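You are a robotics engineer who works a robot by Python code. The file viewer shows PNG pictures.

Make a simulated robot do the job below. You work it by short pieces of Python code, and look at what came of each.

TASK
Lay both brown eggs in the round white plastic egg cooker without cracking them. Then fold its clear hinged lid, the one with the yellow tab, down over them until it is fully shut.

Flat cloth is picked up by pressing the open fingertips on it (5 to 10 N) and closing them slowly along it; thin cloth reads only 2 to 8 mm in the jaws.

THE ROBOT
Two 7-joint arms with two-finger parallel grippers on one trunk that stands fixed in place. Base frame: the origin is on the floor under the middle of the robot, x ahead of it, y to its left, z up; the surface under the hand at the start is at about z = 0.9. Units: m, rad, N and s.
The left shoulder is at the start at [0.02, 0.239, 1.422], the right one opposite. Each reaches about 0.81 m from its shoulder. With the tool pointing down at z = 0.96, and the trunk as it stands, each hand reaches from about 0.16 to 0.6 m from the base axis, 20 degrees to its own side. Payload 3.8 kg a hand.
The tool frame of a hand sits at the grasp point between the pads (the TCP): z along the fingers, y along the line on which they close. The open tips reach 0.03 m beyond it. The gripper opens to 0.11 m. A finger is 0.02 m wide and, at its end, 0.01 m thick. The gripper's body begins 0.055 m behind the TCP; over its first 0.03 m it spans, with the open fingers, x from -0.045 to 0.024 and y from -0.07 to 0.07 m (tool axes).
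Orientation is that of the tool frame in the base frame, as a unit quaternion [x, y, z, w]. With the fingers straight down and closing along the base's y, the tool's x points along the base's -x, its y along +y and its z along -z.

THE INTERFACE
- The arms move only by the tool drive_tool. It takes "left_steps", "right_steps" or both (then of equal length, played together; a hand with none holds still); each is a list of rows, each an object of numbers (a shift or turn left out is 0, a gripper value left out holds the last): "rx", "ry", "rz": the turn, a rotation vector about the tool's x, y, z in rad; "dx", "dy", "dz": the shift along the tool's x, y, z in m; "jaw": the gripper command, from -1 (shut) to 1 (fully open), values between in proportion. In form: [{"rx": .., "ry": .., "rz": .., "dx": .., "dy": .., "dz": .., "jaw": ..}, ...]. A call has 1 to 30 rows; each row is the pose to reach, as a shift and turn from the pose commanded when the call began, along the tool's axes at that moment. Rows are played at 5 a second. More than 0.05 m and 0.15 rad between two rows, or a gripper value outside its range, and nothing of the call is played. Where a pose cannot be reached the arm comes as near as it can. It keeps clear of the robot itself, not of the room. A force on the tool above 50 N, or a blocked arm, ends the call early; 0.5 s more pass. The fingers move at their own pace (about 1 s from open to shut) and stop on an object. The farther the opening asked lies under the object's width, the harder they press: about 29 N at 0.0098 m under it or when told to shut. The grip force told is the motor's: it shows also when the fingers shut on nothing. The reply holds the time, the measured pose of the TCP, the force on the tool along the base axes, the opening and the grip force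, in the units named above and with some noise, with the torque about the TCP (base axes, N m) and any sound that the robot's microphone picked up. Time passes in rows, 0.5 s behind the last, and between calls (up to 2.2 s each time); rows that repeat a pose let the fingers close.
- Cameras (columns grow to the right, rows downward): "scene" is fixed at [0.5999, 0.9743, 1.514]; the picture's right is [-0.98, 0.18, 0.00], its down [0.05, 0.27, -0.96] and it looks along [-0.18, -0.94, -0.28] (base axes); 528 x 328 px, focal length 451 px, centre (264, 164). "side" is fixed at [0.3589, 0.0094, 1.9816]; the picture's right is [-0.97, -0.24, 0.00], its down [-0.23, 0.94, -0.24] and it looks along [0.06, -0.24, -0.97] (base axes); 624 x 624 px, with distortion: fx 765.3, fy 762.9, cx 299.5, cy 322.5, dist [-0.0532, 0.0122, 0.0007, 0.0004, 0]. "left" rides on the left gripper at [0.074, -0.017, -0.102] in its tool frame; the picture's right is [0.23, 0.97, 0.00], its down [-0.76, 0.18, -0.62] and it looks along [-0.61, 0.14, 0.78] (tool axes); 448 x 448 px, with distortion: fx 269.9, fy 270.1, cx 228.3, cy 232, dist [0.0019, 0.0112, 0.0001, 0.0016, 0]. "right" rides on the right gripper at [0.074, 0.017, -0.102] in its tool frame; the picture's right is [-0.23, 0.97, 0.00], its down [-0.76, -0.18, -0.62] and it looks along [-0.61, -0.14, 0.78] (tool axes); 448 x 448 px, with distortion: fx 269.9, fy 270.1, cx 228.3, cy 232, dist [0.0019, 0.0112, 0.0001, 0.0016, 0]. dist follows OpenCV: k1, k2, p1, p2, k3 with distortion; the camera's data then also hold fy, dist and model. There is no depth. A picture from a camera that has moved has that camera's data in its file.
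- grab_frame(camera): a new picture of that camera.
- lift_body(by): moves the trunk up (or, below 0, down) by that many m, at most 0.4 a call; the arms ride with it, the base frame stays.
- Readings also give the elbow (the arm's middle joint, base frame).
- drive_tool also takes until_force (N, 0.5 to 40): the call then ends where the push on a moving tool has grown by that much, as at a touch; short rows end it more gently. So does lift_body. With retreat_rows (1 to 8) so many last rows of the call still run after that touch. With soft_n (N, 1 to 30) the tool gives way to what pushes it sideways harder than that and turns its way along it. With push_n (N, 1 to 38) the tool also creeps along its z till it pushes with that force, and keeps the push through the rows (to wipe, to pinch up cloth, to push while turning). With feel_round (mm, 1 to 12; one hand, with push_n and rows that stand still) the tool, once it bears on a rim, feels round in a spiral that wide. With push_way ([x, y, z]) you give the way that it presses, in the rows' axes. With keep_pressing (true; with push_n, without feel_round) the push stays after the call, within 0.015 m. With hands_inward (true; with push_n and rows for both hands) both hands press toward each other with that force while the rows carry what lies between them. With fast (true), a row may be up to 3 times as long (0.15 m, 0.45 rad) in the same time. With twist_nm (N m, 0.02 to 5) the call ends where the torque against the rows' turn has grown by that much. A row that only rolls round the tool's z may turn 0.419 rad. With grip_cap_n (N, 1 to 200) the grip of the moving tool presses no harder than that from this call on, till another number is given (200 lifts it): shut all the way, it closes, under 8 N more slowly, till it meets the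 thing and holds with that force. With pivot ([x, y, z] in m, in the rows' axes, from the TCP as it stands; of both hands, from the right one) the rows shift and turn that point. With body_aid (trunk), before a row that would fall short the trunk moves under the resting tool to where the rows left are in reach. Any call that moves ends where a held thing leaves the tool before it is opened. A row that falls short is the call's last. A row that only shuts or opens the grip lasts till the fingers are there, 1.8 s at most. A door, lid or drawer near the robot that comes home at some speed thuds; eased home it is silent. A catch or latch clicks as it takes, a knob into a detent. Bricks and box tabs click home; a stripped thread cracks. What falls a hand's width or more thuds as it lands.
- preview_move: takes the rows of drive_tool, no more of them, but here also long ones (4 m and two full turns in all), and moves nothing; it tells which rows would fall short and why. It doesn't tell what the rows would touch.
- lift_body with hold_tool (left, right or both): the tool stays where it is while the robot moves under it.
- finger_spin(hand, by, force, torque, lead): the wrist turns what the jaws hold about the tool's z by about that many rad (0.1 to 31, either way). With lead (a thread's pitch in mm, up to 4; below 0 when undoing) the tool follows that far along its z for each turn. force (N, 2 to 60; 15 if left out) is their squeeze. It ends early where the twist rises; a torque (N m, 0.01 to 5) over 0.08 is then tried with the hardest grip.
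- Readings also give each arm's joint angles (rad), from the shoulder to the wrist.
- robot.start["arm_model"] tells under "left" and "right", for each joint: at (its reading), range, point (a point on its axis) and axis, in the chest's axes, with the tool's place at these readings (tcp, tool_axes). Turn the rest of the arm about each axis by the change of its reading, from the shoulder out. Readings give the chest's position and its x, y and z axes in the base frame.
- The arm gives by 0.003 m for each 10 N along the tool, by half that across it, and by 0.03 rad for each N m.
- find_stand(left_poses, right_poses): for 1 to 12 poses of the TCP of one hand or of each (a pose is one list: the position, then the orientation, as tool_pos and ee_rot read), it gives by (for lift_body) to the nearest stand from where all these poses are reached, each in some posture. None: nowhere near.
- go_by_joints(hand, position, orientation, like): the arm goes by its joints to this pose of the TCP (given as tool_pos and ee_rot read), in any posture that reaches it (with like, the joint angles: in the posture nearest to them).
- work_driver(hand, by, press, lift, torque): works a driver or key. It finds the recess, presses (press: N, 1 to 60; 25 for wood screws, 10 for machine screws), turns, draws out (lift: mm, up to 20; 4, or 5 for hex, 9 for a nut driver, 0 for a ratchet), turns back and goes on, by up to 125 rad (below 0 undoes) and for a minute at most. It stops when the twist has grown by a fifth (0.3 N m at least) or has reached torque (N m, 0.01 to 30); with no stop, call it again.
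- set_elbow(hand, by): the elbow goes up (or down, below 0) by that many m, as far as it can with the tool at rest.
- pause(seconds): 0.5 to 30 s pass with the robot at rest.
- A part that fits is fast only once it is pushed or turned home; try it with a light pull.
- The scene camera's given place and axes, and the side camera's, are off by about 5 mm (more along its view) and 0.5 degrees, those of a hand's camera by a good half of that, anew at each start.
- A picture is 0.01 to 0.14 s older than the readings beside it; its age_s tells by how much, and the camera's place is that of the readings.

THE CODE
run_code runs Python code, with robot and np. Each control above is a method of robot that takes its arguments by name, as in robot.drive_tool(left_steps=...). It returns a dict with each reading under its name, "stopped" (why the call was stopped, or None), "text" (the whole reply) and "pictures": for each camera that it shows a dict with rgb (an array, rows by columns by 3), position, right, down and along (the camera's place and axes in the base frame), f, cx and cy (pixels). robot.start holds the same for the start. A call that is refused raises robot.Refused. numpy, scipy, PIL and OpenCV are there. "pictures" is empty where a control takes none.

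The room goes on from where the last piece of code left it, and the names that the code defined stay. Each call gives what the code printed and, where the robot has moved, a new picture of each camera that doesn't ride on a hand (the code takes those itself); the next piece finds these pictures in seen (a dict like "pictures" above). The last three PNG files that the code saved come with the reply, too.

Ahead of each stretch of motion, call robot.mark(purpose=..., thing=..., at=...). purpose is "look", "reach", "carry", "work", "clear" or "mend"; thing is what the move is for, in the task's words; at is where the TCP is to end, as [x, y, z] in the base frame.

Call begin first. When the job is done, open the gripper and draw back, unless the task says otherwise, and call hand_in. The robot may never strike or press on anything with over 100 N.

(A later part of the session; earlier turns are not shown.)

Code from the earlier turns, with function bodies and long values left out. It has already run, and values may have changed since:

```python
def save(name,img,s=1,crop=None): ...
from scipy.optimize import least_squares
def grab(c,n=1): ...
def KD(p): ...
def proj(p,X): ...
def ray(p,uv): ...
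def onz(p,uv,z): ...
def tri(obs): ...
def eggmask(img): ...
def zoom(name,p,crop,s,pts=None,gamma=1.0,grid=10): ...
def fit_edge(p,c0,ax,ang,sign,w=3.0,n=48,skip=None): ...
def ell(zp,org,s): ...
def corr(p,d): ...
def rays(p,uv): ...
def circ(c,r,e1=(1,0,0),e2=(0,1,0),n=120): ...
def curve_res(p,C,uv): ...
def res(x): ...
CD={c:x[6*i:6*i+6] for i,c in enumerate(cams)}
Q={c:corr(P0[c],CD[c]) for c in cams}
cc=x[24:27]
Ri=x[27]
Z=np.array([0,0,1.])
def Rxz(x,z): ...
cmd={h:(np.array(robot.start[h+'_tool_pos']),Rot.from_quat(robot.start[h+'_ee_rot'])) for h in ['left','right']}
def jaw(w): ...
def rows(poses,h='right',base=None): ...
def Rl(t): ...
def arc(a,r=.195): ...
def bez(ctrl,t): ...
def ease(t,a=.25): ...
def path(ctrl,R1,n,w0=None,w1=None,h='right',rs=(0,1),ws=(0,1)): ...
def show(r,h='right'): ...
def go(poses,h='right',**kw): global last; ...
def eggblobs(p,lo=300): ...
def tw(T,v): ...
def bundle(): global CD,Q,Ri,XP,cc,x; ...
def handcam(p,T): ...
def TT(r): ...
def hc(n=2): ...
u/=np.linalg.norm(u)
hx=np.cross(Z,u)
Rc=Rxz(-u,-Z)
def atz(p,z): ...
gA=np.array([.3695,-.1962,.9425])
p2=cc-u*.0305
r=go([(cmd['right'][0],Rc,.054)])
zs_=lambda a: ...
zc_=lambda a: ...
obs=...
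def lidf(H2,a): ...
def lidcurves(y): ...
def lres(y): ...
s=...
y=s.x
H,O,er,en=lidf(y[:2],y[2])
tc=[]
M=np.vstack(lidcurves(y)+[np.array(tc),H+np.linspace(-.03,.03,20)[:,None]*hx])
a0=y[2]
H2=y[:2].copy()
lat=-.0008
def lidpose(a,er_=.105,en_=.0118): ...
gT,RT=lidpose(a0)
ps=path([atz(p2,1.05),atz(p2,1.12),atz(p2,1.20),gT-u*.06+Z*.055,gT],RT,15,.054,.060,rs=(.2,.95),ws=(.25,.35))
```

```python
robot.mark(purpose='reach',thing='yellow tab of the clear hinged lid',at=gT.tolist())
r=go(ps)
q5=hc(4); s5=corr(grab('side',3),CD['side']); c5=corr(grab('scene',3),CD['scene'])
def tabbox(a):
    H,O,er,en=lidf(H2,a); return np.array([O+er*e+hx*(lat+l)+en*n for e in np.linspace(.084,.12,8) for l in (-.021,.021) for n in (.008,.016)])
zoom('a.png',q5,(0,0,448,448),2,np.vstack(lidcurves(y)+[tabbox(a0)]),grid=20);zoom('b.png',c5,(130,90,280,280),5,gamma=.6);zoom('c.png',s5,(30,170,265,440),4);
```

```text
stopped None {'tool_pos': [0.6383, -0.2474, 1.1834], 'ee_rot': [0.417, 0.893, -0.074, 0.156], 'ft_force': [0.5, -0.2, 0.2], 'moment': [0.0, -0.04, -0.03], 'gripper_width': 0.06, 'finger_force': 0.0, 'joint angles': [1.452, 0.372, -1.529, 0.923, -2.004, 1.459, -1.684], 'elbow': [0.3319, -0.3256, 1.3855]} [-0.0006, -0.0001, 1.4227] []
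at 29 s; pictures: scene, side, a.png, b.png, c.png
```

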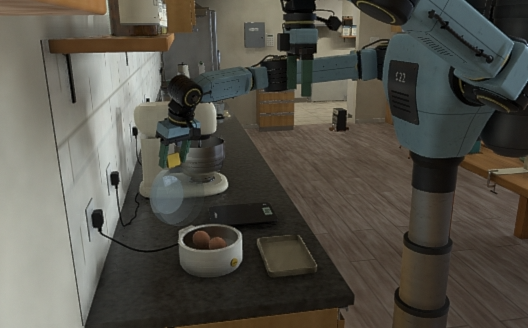

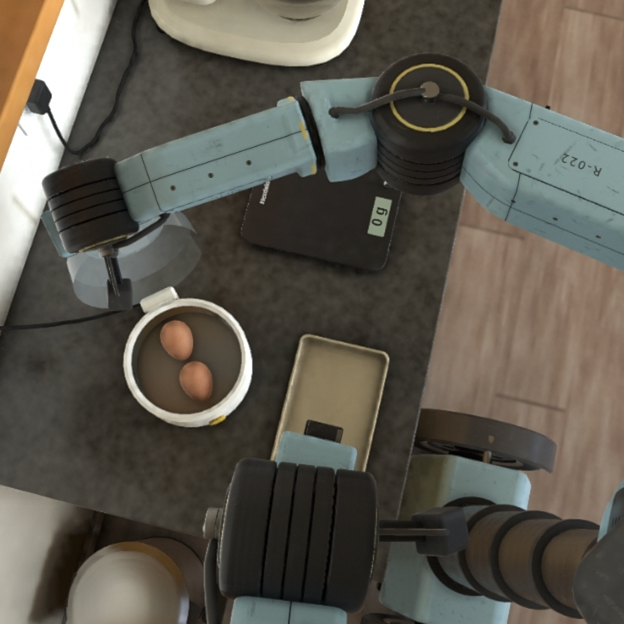

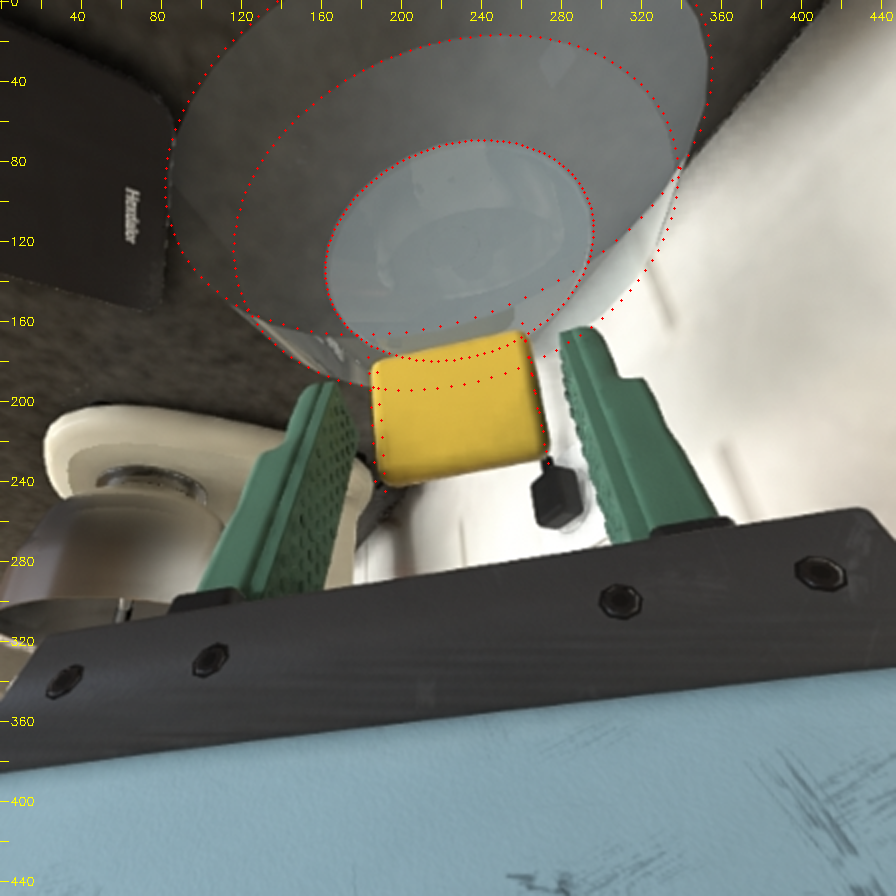

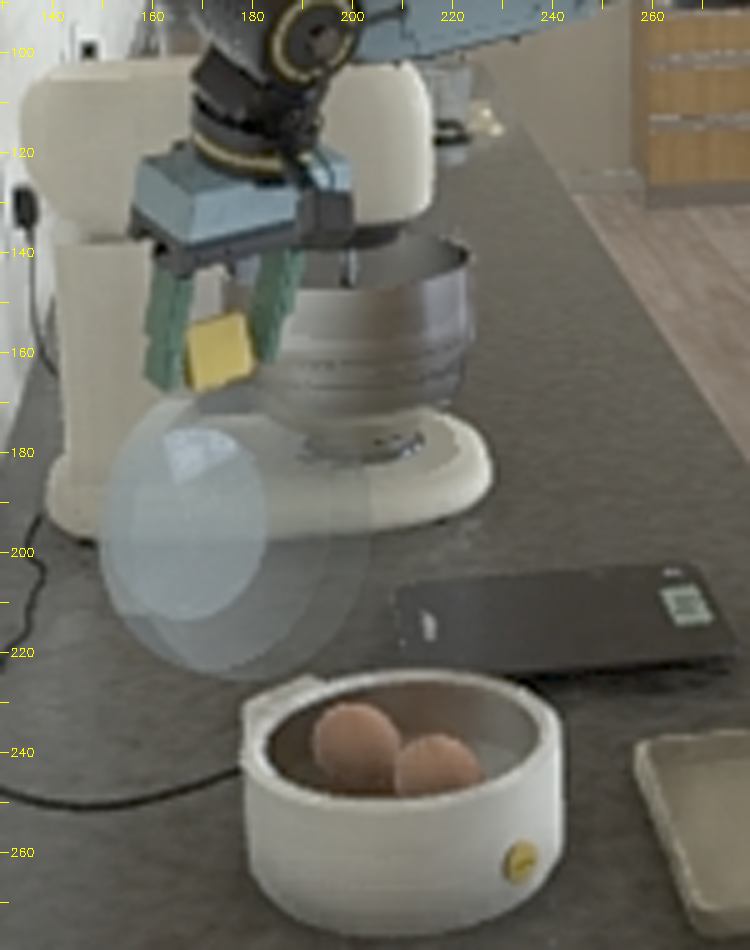

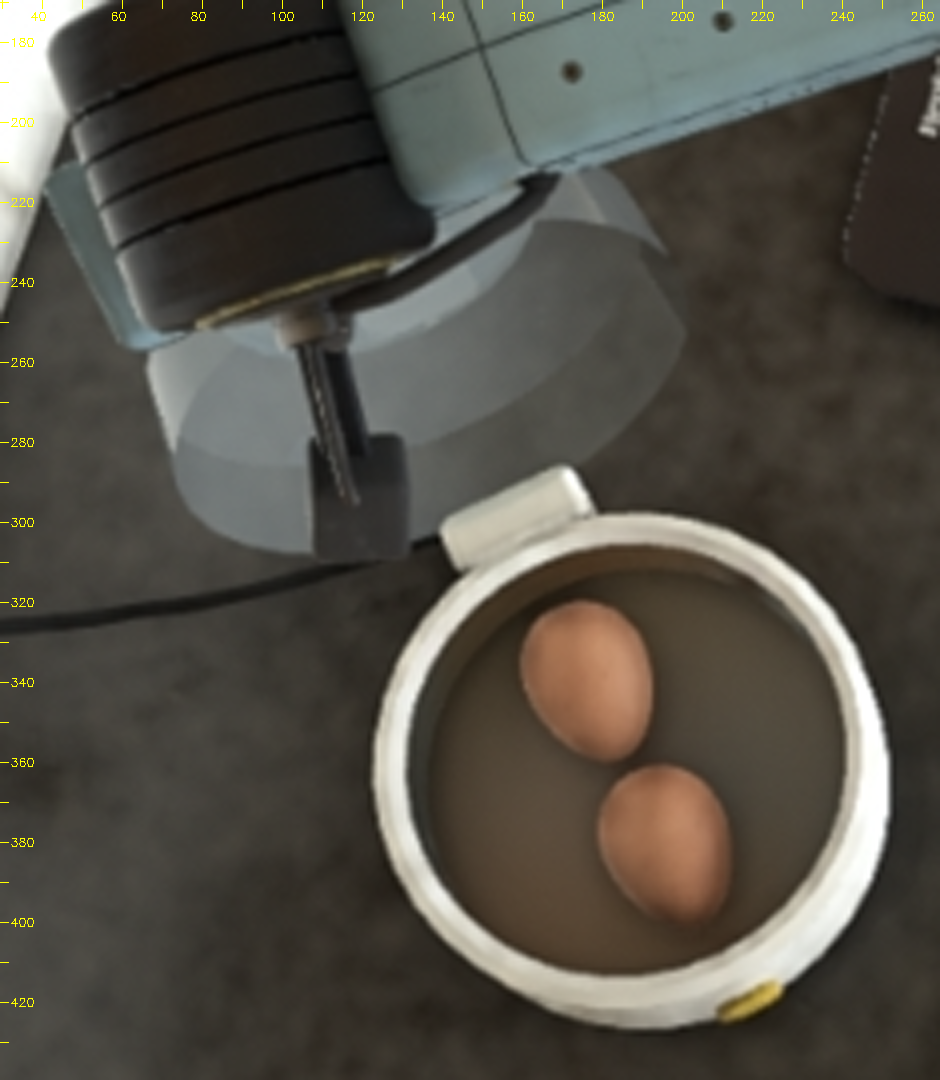

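```python
r=go([(gT,RT,0.0)],grip_cap_n=5)
robot.mark(purpose='work',thing='clear hinged lid',at=lidpose(0)[0].tolist())
if .036<r['right_gripper_width']<.046:
    r=go([lidpose(a0+(65-a0)*ease(i/9)) for i in range(1,10)])
def look(a):
    yy=y.copy(); yy[2]=a; M=np.vstack(lidcurves(yy)+[tabbox(a),circ(cc,Ri)])
    zoom('a.png',hc(3),(0,0,448,448),2,M,grid=20);zoom('b.png',corr(grab('scene',3),CD['scene']),(150,120,310,290),6,M[::2],gamma=.6);zoom('c.png',corr(grab('side',3),CD['side']),(60,220,320,480),4,M[::2]);
look(65)
```

```text
stopped None {'tool_pos': [0.6396, -0.2463, 1.1846], 'ee_rot': [0.416, 0.893, -0.074, 0.157], 'ft_force': [-1.3, 0.1, -0.4], 'mean force': [-0.09, -0.12, 0.14], 'moment': [0.02, 0.01, 0.01], 'gripper_width': 0.0441, 'finger_force': 5.6, 'joint angles': [1.452, 0.37, -1.531, 0.923, -2.005, 1.457, -1.684], 'elbow': [0.3319, -0.3256, 1.3855]} [-0.0007, -0.0002, 1.4227] []
stopped None {'tool_pos': [0.5608, -0.1524, 1.173], 'ee_rot': [0.406, 0.872, -0.117, 0.247], 'ft_force': [-0.9, -2.4, -2.2], 'moment': [-0.2, 0.09, -0.11], 'gripper_width': 0.0439, 'finger_force': 5.8, 'joint angles': [1.438, 0.346, -1.644, 1.407, -2.187, 1.651, -1.18], 'elbow': [0.3304, -0.3207, 1.3803]} [-0.0007, -0.0006, 1.4227] []
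at 33 s; pictures: scene, side, a.png, b.png, c.png
```

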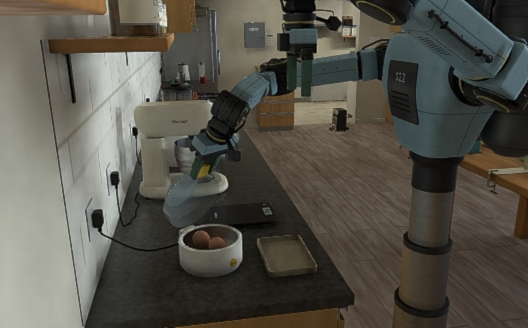

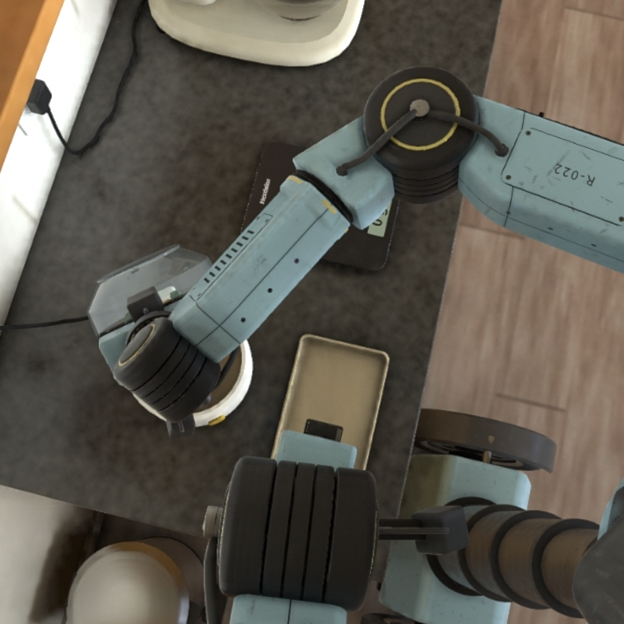

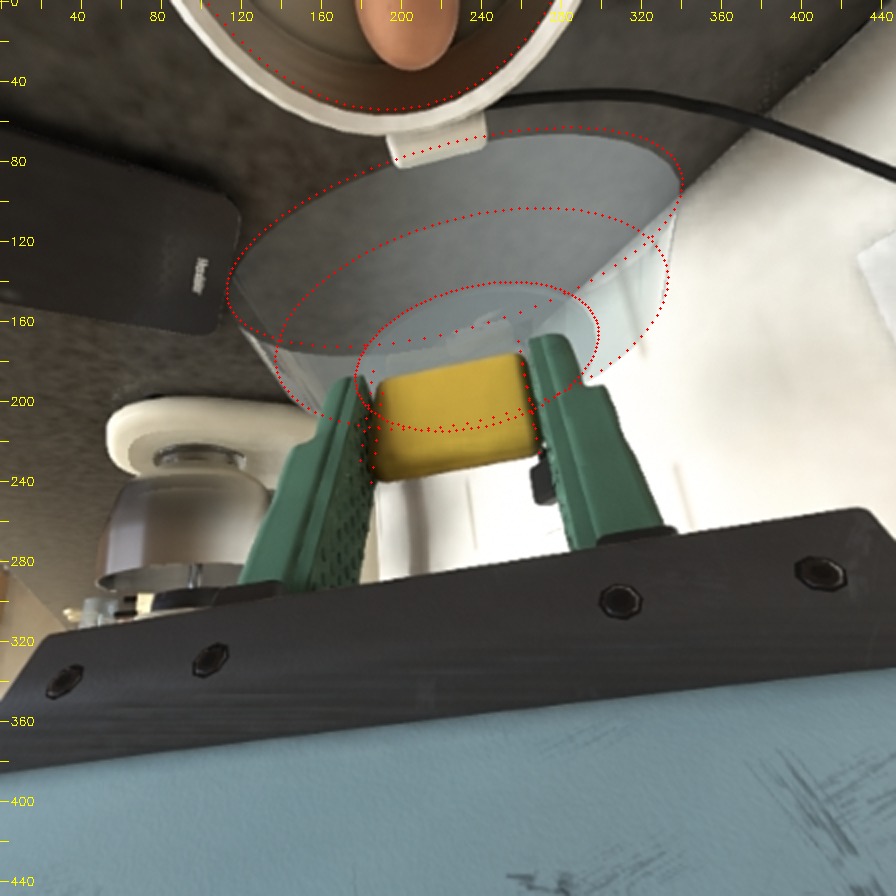

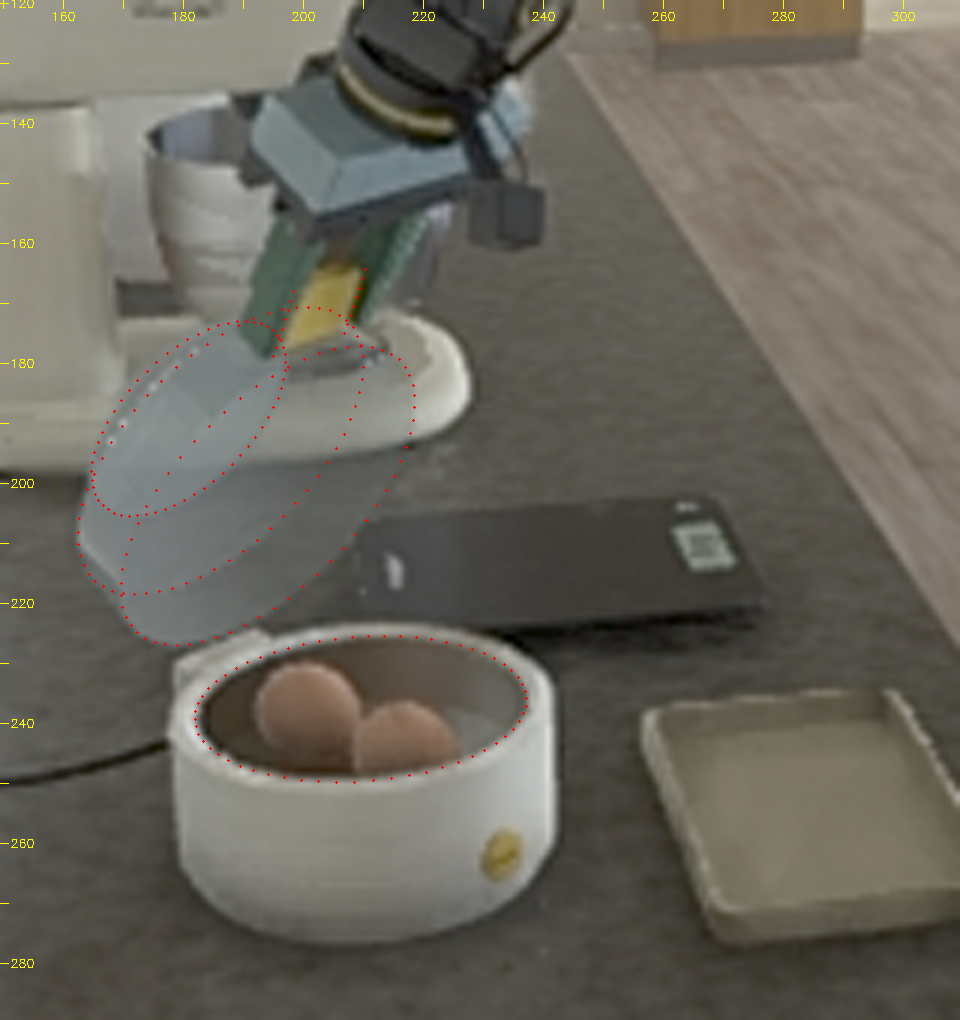

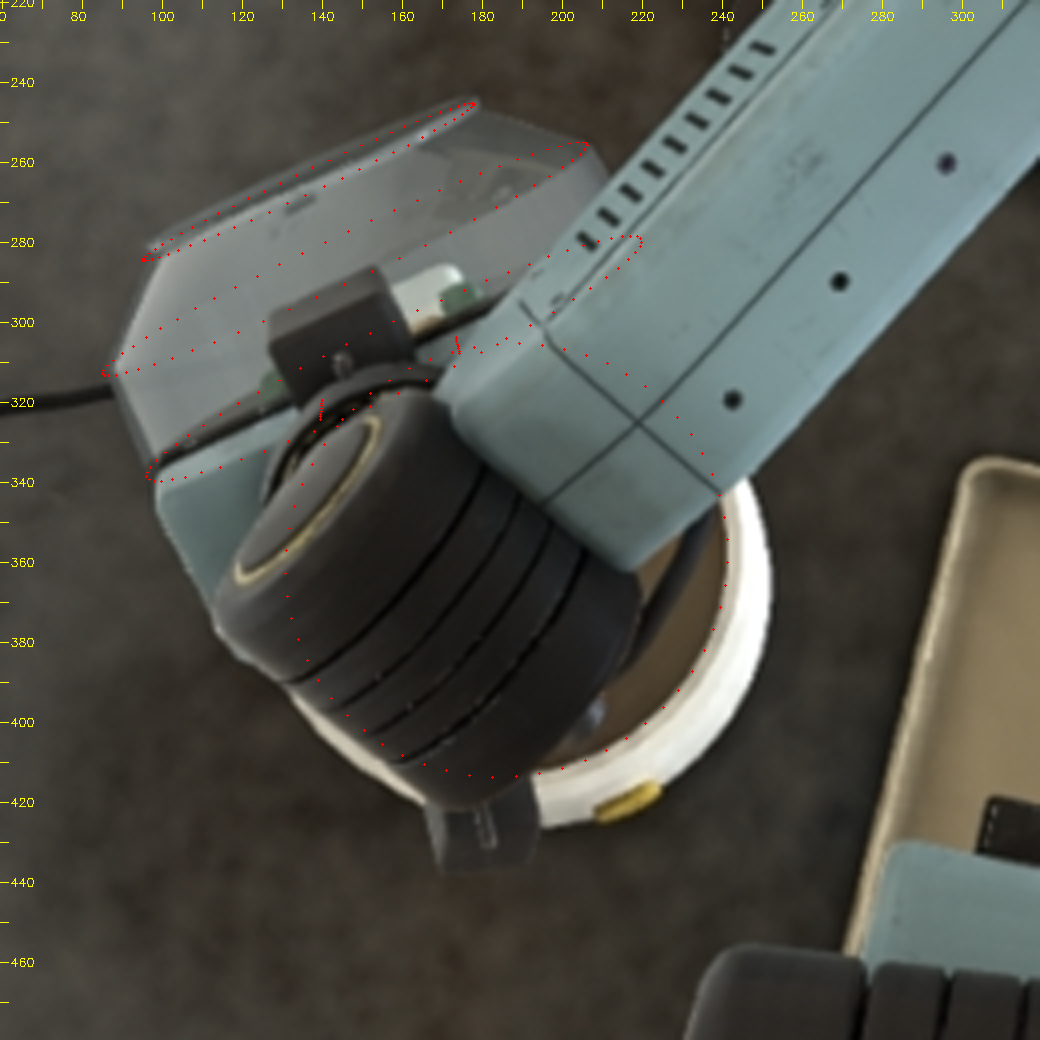

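```python
show(last,'left')
def lp(a):
    p,R=lidpose(a,er_=.104); return (p-hx*.001,R)
r=go([lp(65+(2.5-65)*ease(i/15)) for i in range(1,16)])
print([l for l in r['text'].split('\n') if not l.startswith('right_')])
look(2.5)
```

```text
stopped None {'tool_pos': [0.3572, 0.0219, 1.4111], 'ee_rot': [0.0, 1.0, 0.0, 0.0], 'ft_force': [0.2, 0.0, 0.2], 'moment': [-0.02, -0.01, 0.03], 'gripper_width': 0.1099, 'finger_force': 0.1, 'joint angles': [2.082, 0.323, -1.597, 1.772, 2.073, -1.607, 1.452], 'elbow': [0.2955, 0.3126, 1.5765]} [-0.0007, -0.0006, 1.4227] []
stopped None {'tool_pos': [0.4786, -0.056, 1.004], 'ee_rot': [0.379, 0.814, -0.186, 0.397], 'ft_force': [-1.8, 0.3, 0.2], 'moment': [0.01, -0.1, -0.01], 'gripper_width': 0.0439, 'finger_force': 6.2, 'joint angles': [1.166, -0.101, -2.061, 1.115, -2.443, 1.669, -0.724], 'elbow': [0.3073, -0.1772, 1.2806]} [-0.001, -0.0003, 1.422] []
['time: 36.4', 'left_tool_pos: [0.3568, 0.0222, 1.4112]', 'left_ee_rot: [0.0, 1.0, 0.0, 0.0]', 'left_ft_force: [0.3, -1.3, -0.4]', 'left_moment: [-0.01, -0.04, 0.01]', 'left_gripper_width: 0.1099', 'left_finger_force: 0.0', 'left_joint angles: [2.084, 0.323, -1.597, 1.772, 2.073, -1.609, 1.452]', 'left_elbow: [0.2959, 0.3094, 1.5758]', "right joints allow a turn about the tool's z of: [3.84, -2.443]", 'trunk travel left (down, up): [-0.519, 0.051]', 'chest position: [-0.001, -0.0003, 1.422]', 'chest axes: [[1.0, 0.0, 0.0002], [0.0, 1.0, 0.0], [-0.0002, 0.0, 1.0]]']
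at 36 s; pictures: scene, side, a.png, b.png, c.png
```

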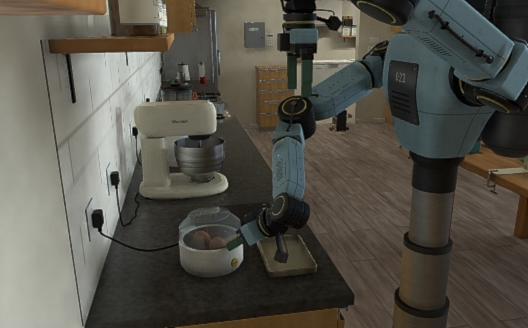

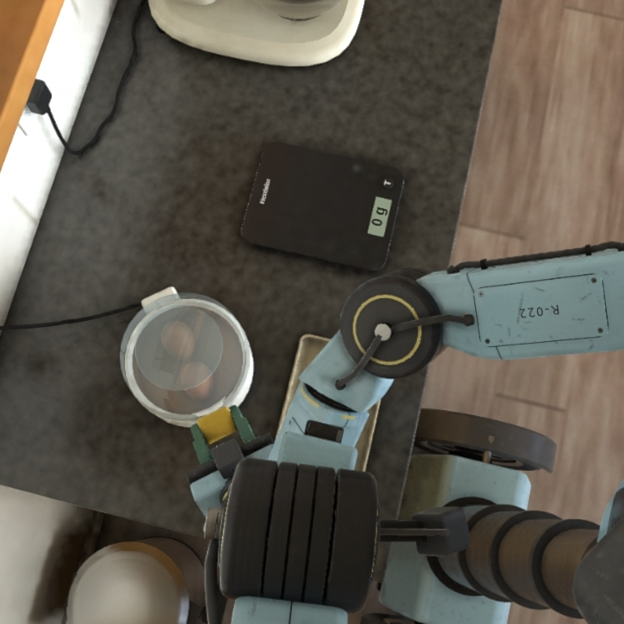

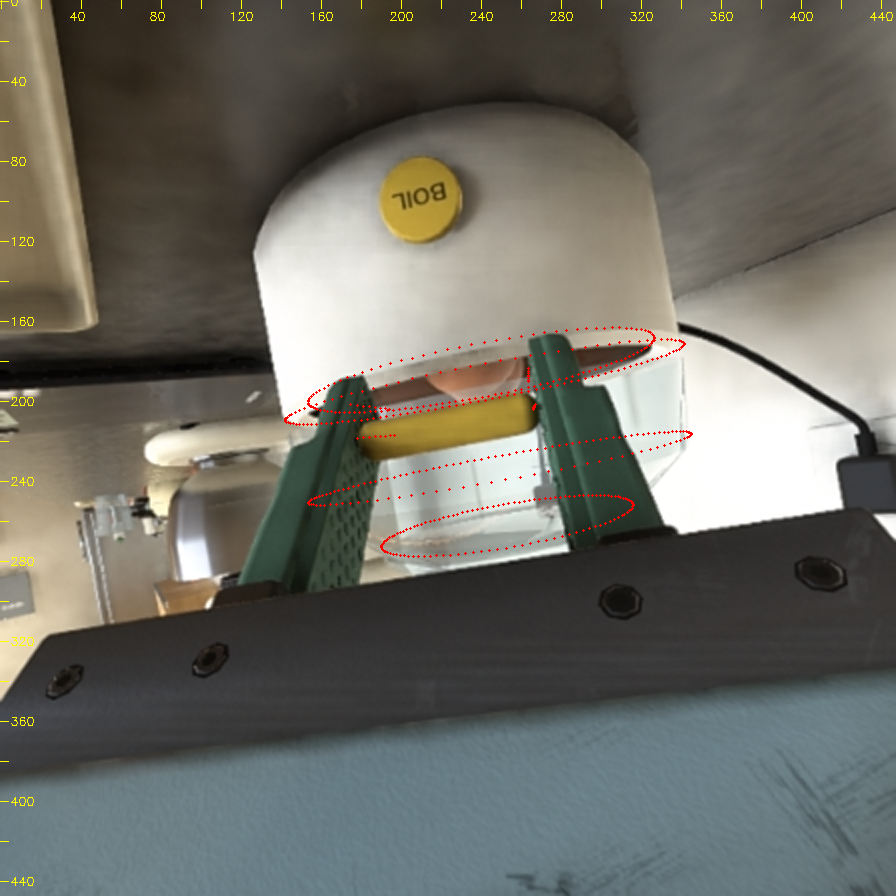

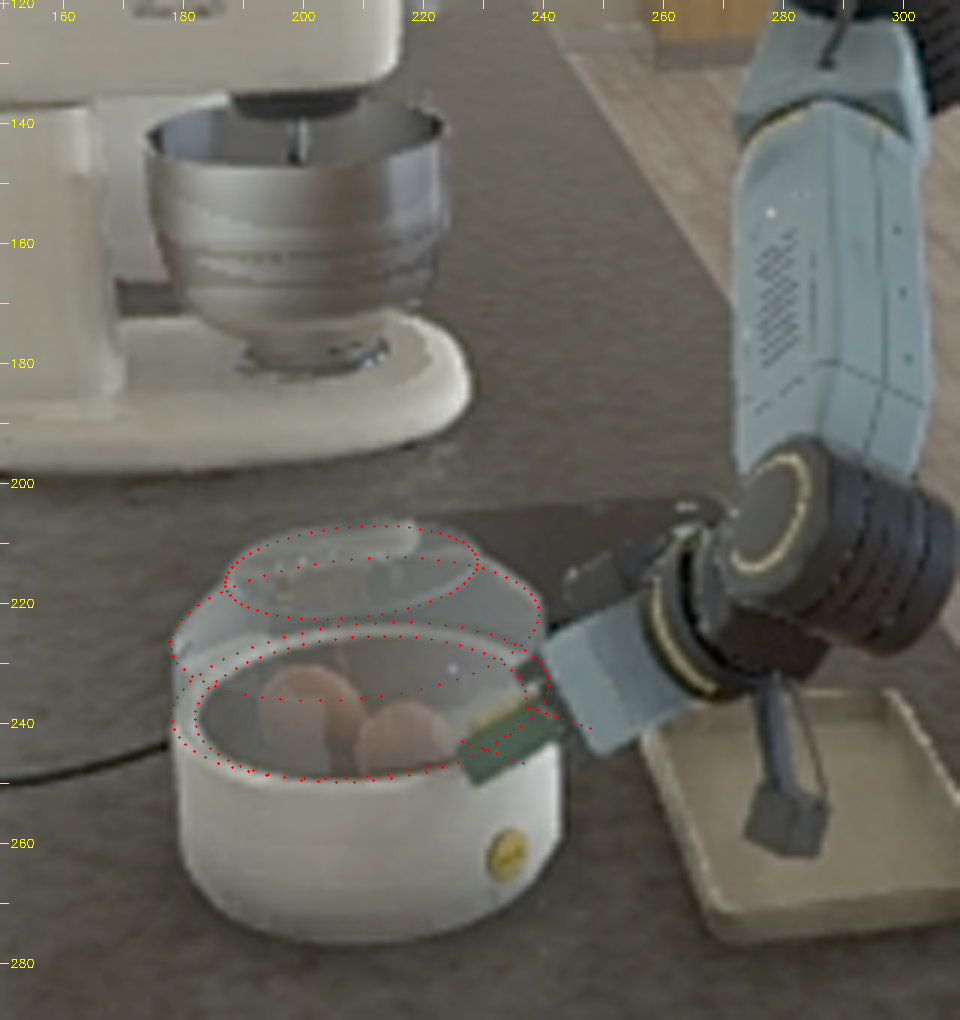

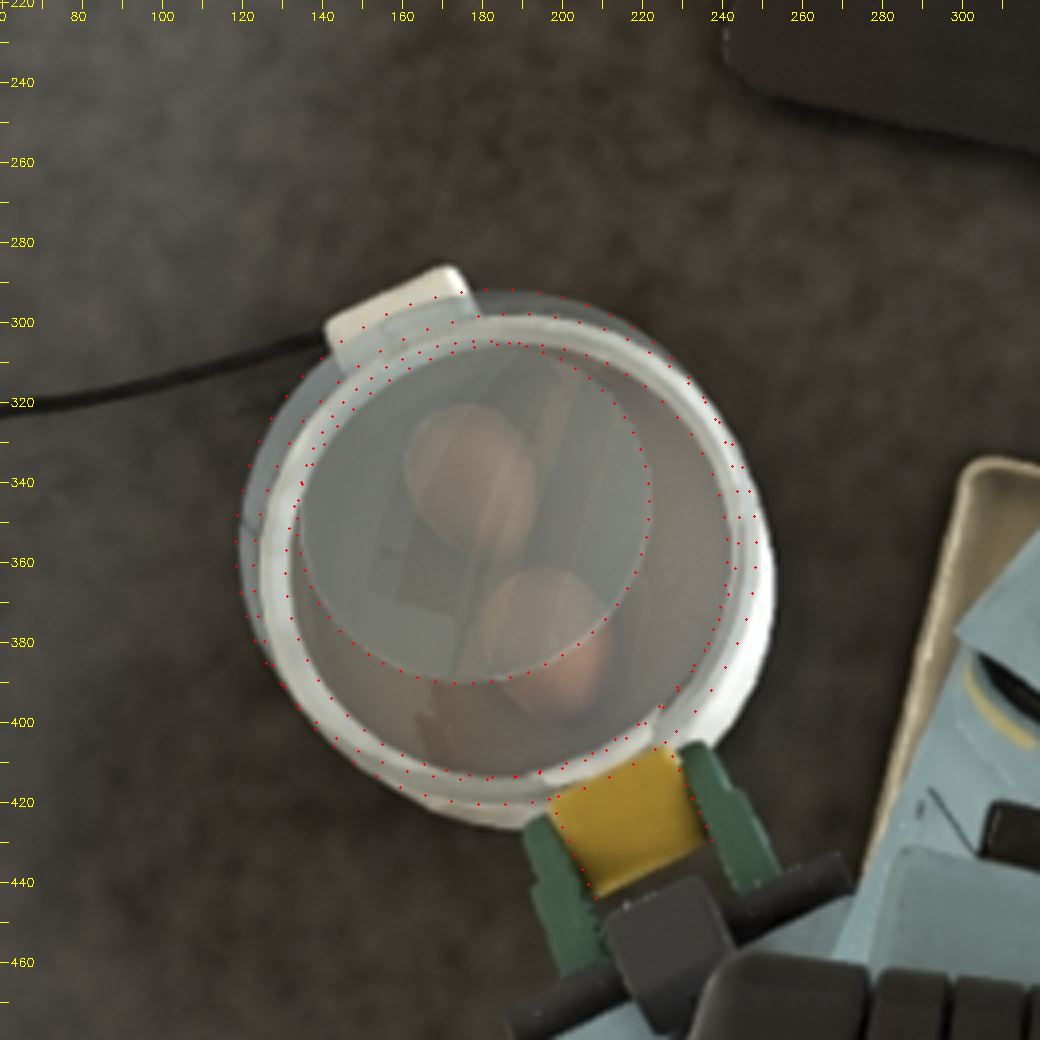

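```python
Rf=cmd['right'][1]
def lp2(a):
    H,O,er,en=lidf(H2,a); return (O+er*.104+en*.0118+hx*(lat-.001)-Rf.apply([0,0,.017]),Rf)
As=[1.7,.9,.3,-.2,-.6,-1,-1.4,-1.8,-2.2,-2.6]
r=go([lp2(a) for a in As],until_force=4)
print([l for l in r['text'].split('\n') if not l.startswith('right_') and not l.startswith('left_')])
look(0)
q7=hc(4); zoom('a.png',q7,(110,110,370,300),4);
```

```text
stopped stopped in row 7 (right hand): the force on the tool changed by as much as was asked; the commanded pose now lies on the row's line, as far along as the tool got {'tool_pos': [0.4781, -0.0568, 0.9933], 'ee_rot': [0.379, 0.813, -0.187, 0.399], 'ft_force': [1.3, -0.4, 0.5], 'moment': [0.0, 0.01, -0.01], 'gripper_width': 0.0439, 'finger_force': 5.9, 'joint angles': [1.143, -0.115, -2.075, 1.077, -2.452, 1.648, -0.723], 'elbow': [0.3032, -0.176, 1.2781]} [-0.0009, -0.0001, 1.422] []
['time: 38.3', "right joints allow a turn about the tool's z of: [3.84, -2.443]", 'trunk travel left (down, up): [-0.518, 0.052]', 'chest position: [-0.0009, -0.0001, 1.422]', 'chest axes: [[1.0, 0.0, 0.0002], [0.0, 1.0, -0.0001], [-0.0002, 0.0001, 1.0]]', "stopped in row 7 (right hand): the force on the tool changed by as much as was asked; the commanded pose now lies on the row's line, as far along as the tool got"]
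at 38 s; pictures: scene, side, b.png, c.png, a.png
```

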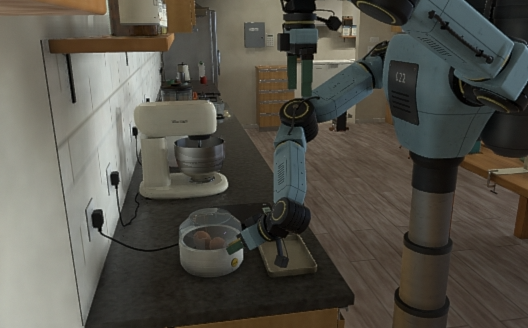

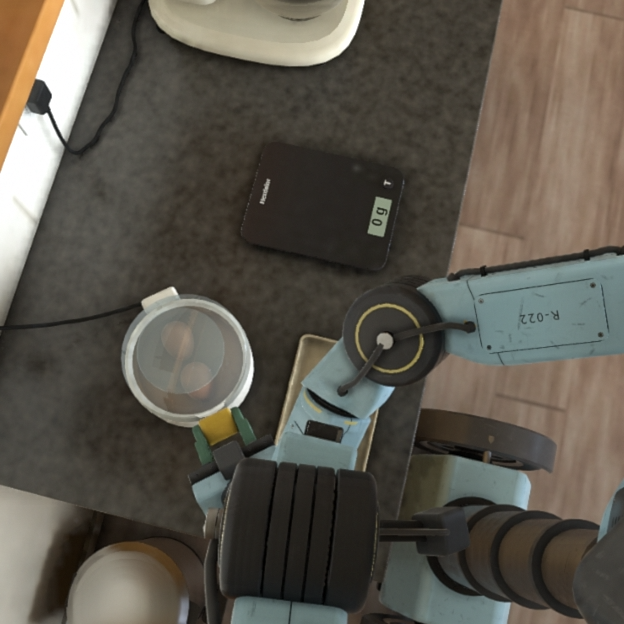

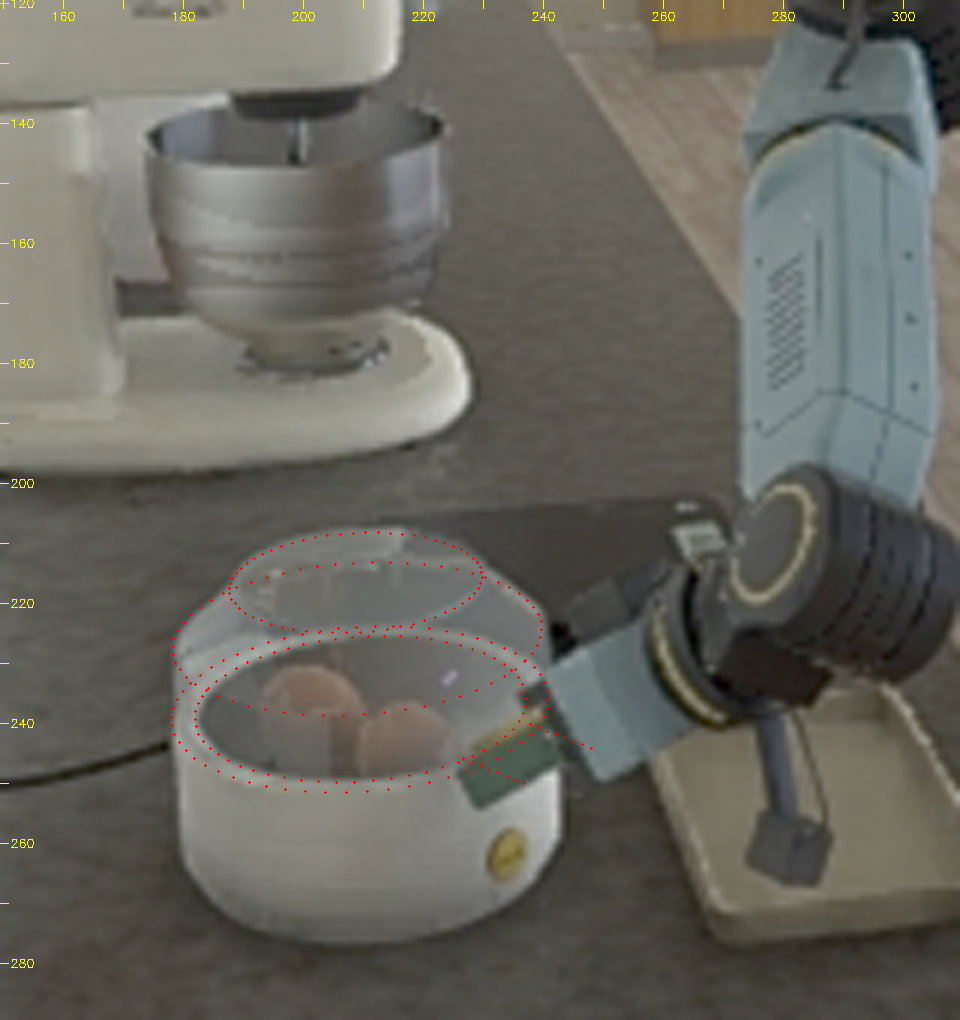

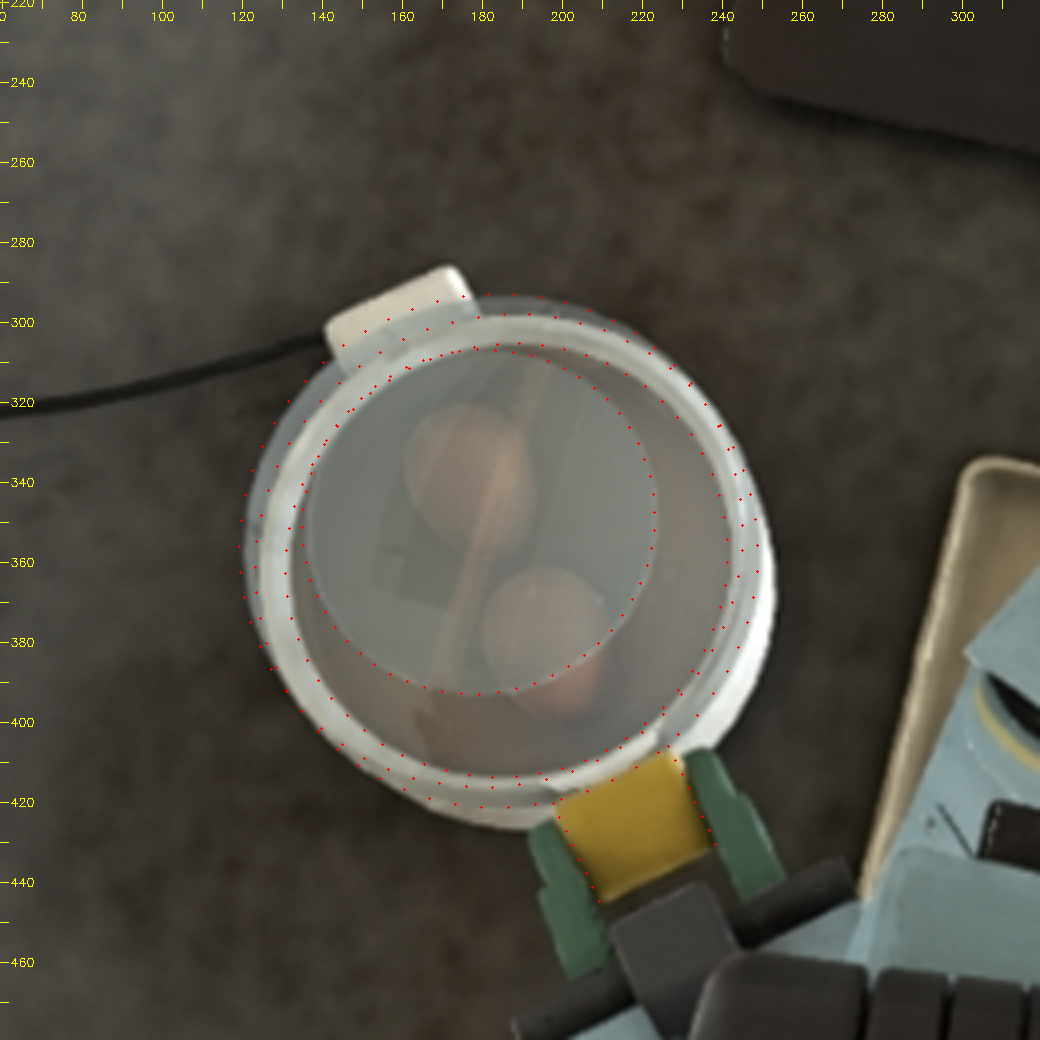

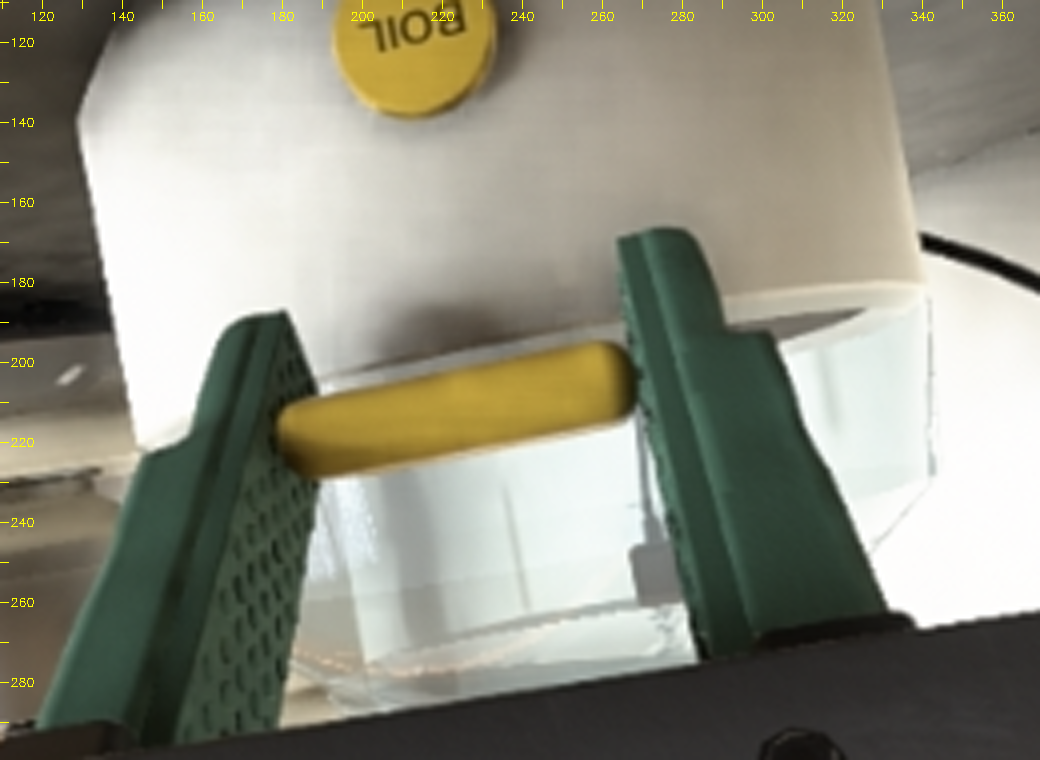

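```python
q7=hc(8); zoom('a.png',q7,(270,165,350,215),13,gamma=2); zoom('b.png',q7,(130,180,280,235),8,gamma=2)
print(q7['position'])
for uv in [(225,198.5),(225,205),(225,222),(225,195.5)]:
    d=ray(q7,uv); print(uv,[(q7['position']+d*((-e-(q7['position']-cc)@u)/(d@u))-cc)[2].round(4) for e in (.12,.085)])
```

```text
[0.4127 0.0498 0.9949]
(225, 198.5) [np.float64(0.0098), np.float64(0.0057)]
(225, 205) [np.float64(0.0127), np.float64(0.0094)]
(225, 222) [np.float64(0.0202), np.float64(0.0192)]
(225, 195.5) [np.float64(0.0085), np.float64(0.004)]
at 38 s; pictures: a.png, b.png
```

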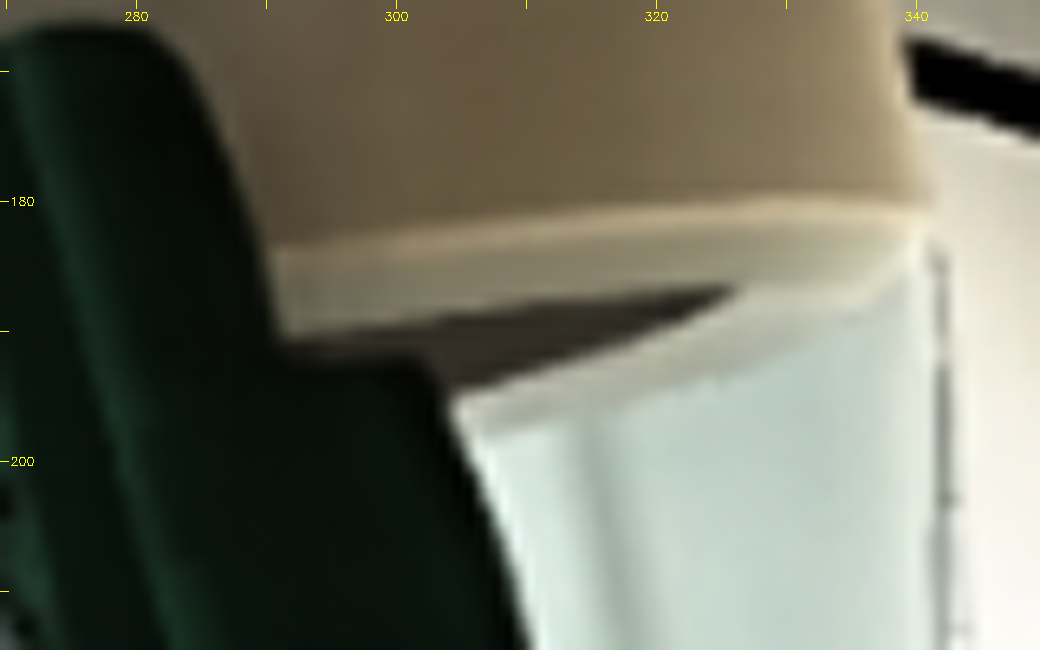

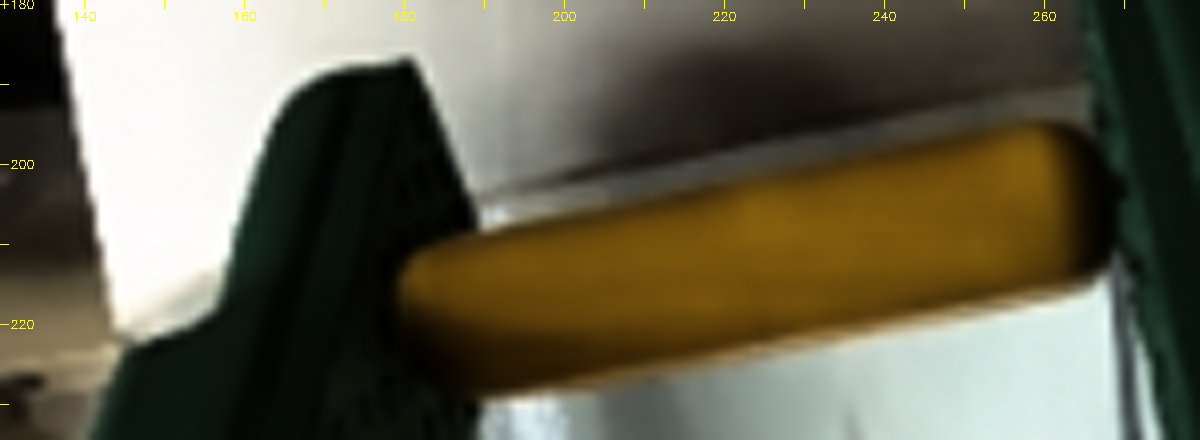

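```python
p0=cmd['right'][0]; cmd['right']=(p0,Rf); pe=p0-u*.08+Z*.08
robot.mark(purpose='clear',thing='clear hinged lid',at=pe.tolist())
ps=path([p0-u*.04+Z*.03,pe],Rf,8,.06,.11)
t=robot.preview_move(right_steps=rows(ps))['text']; print(t)
r=go([(p0,Rf,.06)])
if t.startswith('every'): r=go(ps)
print([l for l in r['text'].split('\n') if not l.startswith('right_') and not l.startswith('left_')])
s8=corr(grab('side',5),CD['side']); c8=corr(grab('scene',6),CD['scene'])
zoom('a.png',hc(4),(90,0,370,230),4);zoom('b.png',c8,(160,190,270,290),9,tabbox(0),gamma=.6);zoom('c.png',s8,(100,270,280,460),5,tabbox(0));
```

```text
every row is in reach
stopped None {'tool_pos': [0.4781, -0.0568, 0.9932], 'ee_rot': [0.379, 0.813, -0.187, 0.399], 'ft_force': [-0.4, 1.2, -0.5], 'mean force': [-0.05, -0.11, 0.35], 'moment': [0.0, 0.02, -0.02], 'gripper_width': 0.0601, 'finger_force': 0.0, 'joint angles': [1.143, -0.115, -2.075, 1.077, -2.452, 1.648, -0.721], 'elbow': [0.3032, -0.176, 1.2781]} [-0.0007, -0.0002, 1.422] []
stopped None {'tool_pos': [0.4281, 0.0041, 1.0739], 'ee_rot': [0.381, 0.814, -0.184, 0.398], 'ft_force': [0.5, -0.7, 0.7], 'moment': [0.0, 0.01, 0.01], 'gripper_width': 0.108, 'finger_force': 0.0, 'joint angles': [1.288, -0.199, -2.016, 1.312, -2.288, 1.885, -0.613], 'elbow': [0.3145, -0.1462, 1.3188]} [-0.0007, 0.0005, 1.4199] []
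['time: 40.9', "right joints allow a turn about the tool's z of: [3.665, -2.443]", 'trunk travel left (down, up): [-0.518, 0.052]', 'chest position: [-0.0007, 0.0005, 1.4199]', 'chest axes: [[1.0, 0.0, 0.0], [0.0, 1.0, -0.0001], [0.0, 0.0001, 1.0]]']
at 41 s; pictures: scene, side, a.png, b.png, c.png
```

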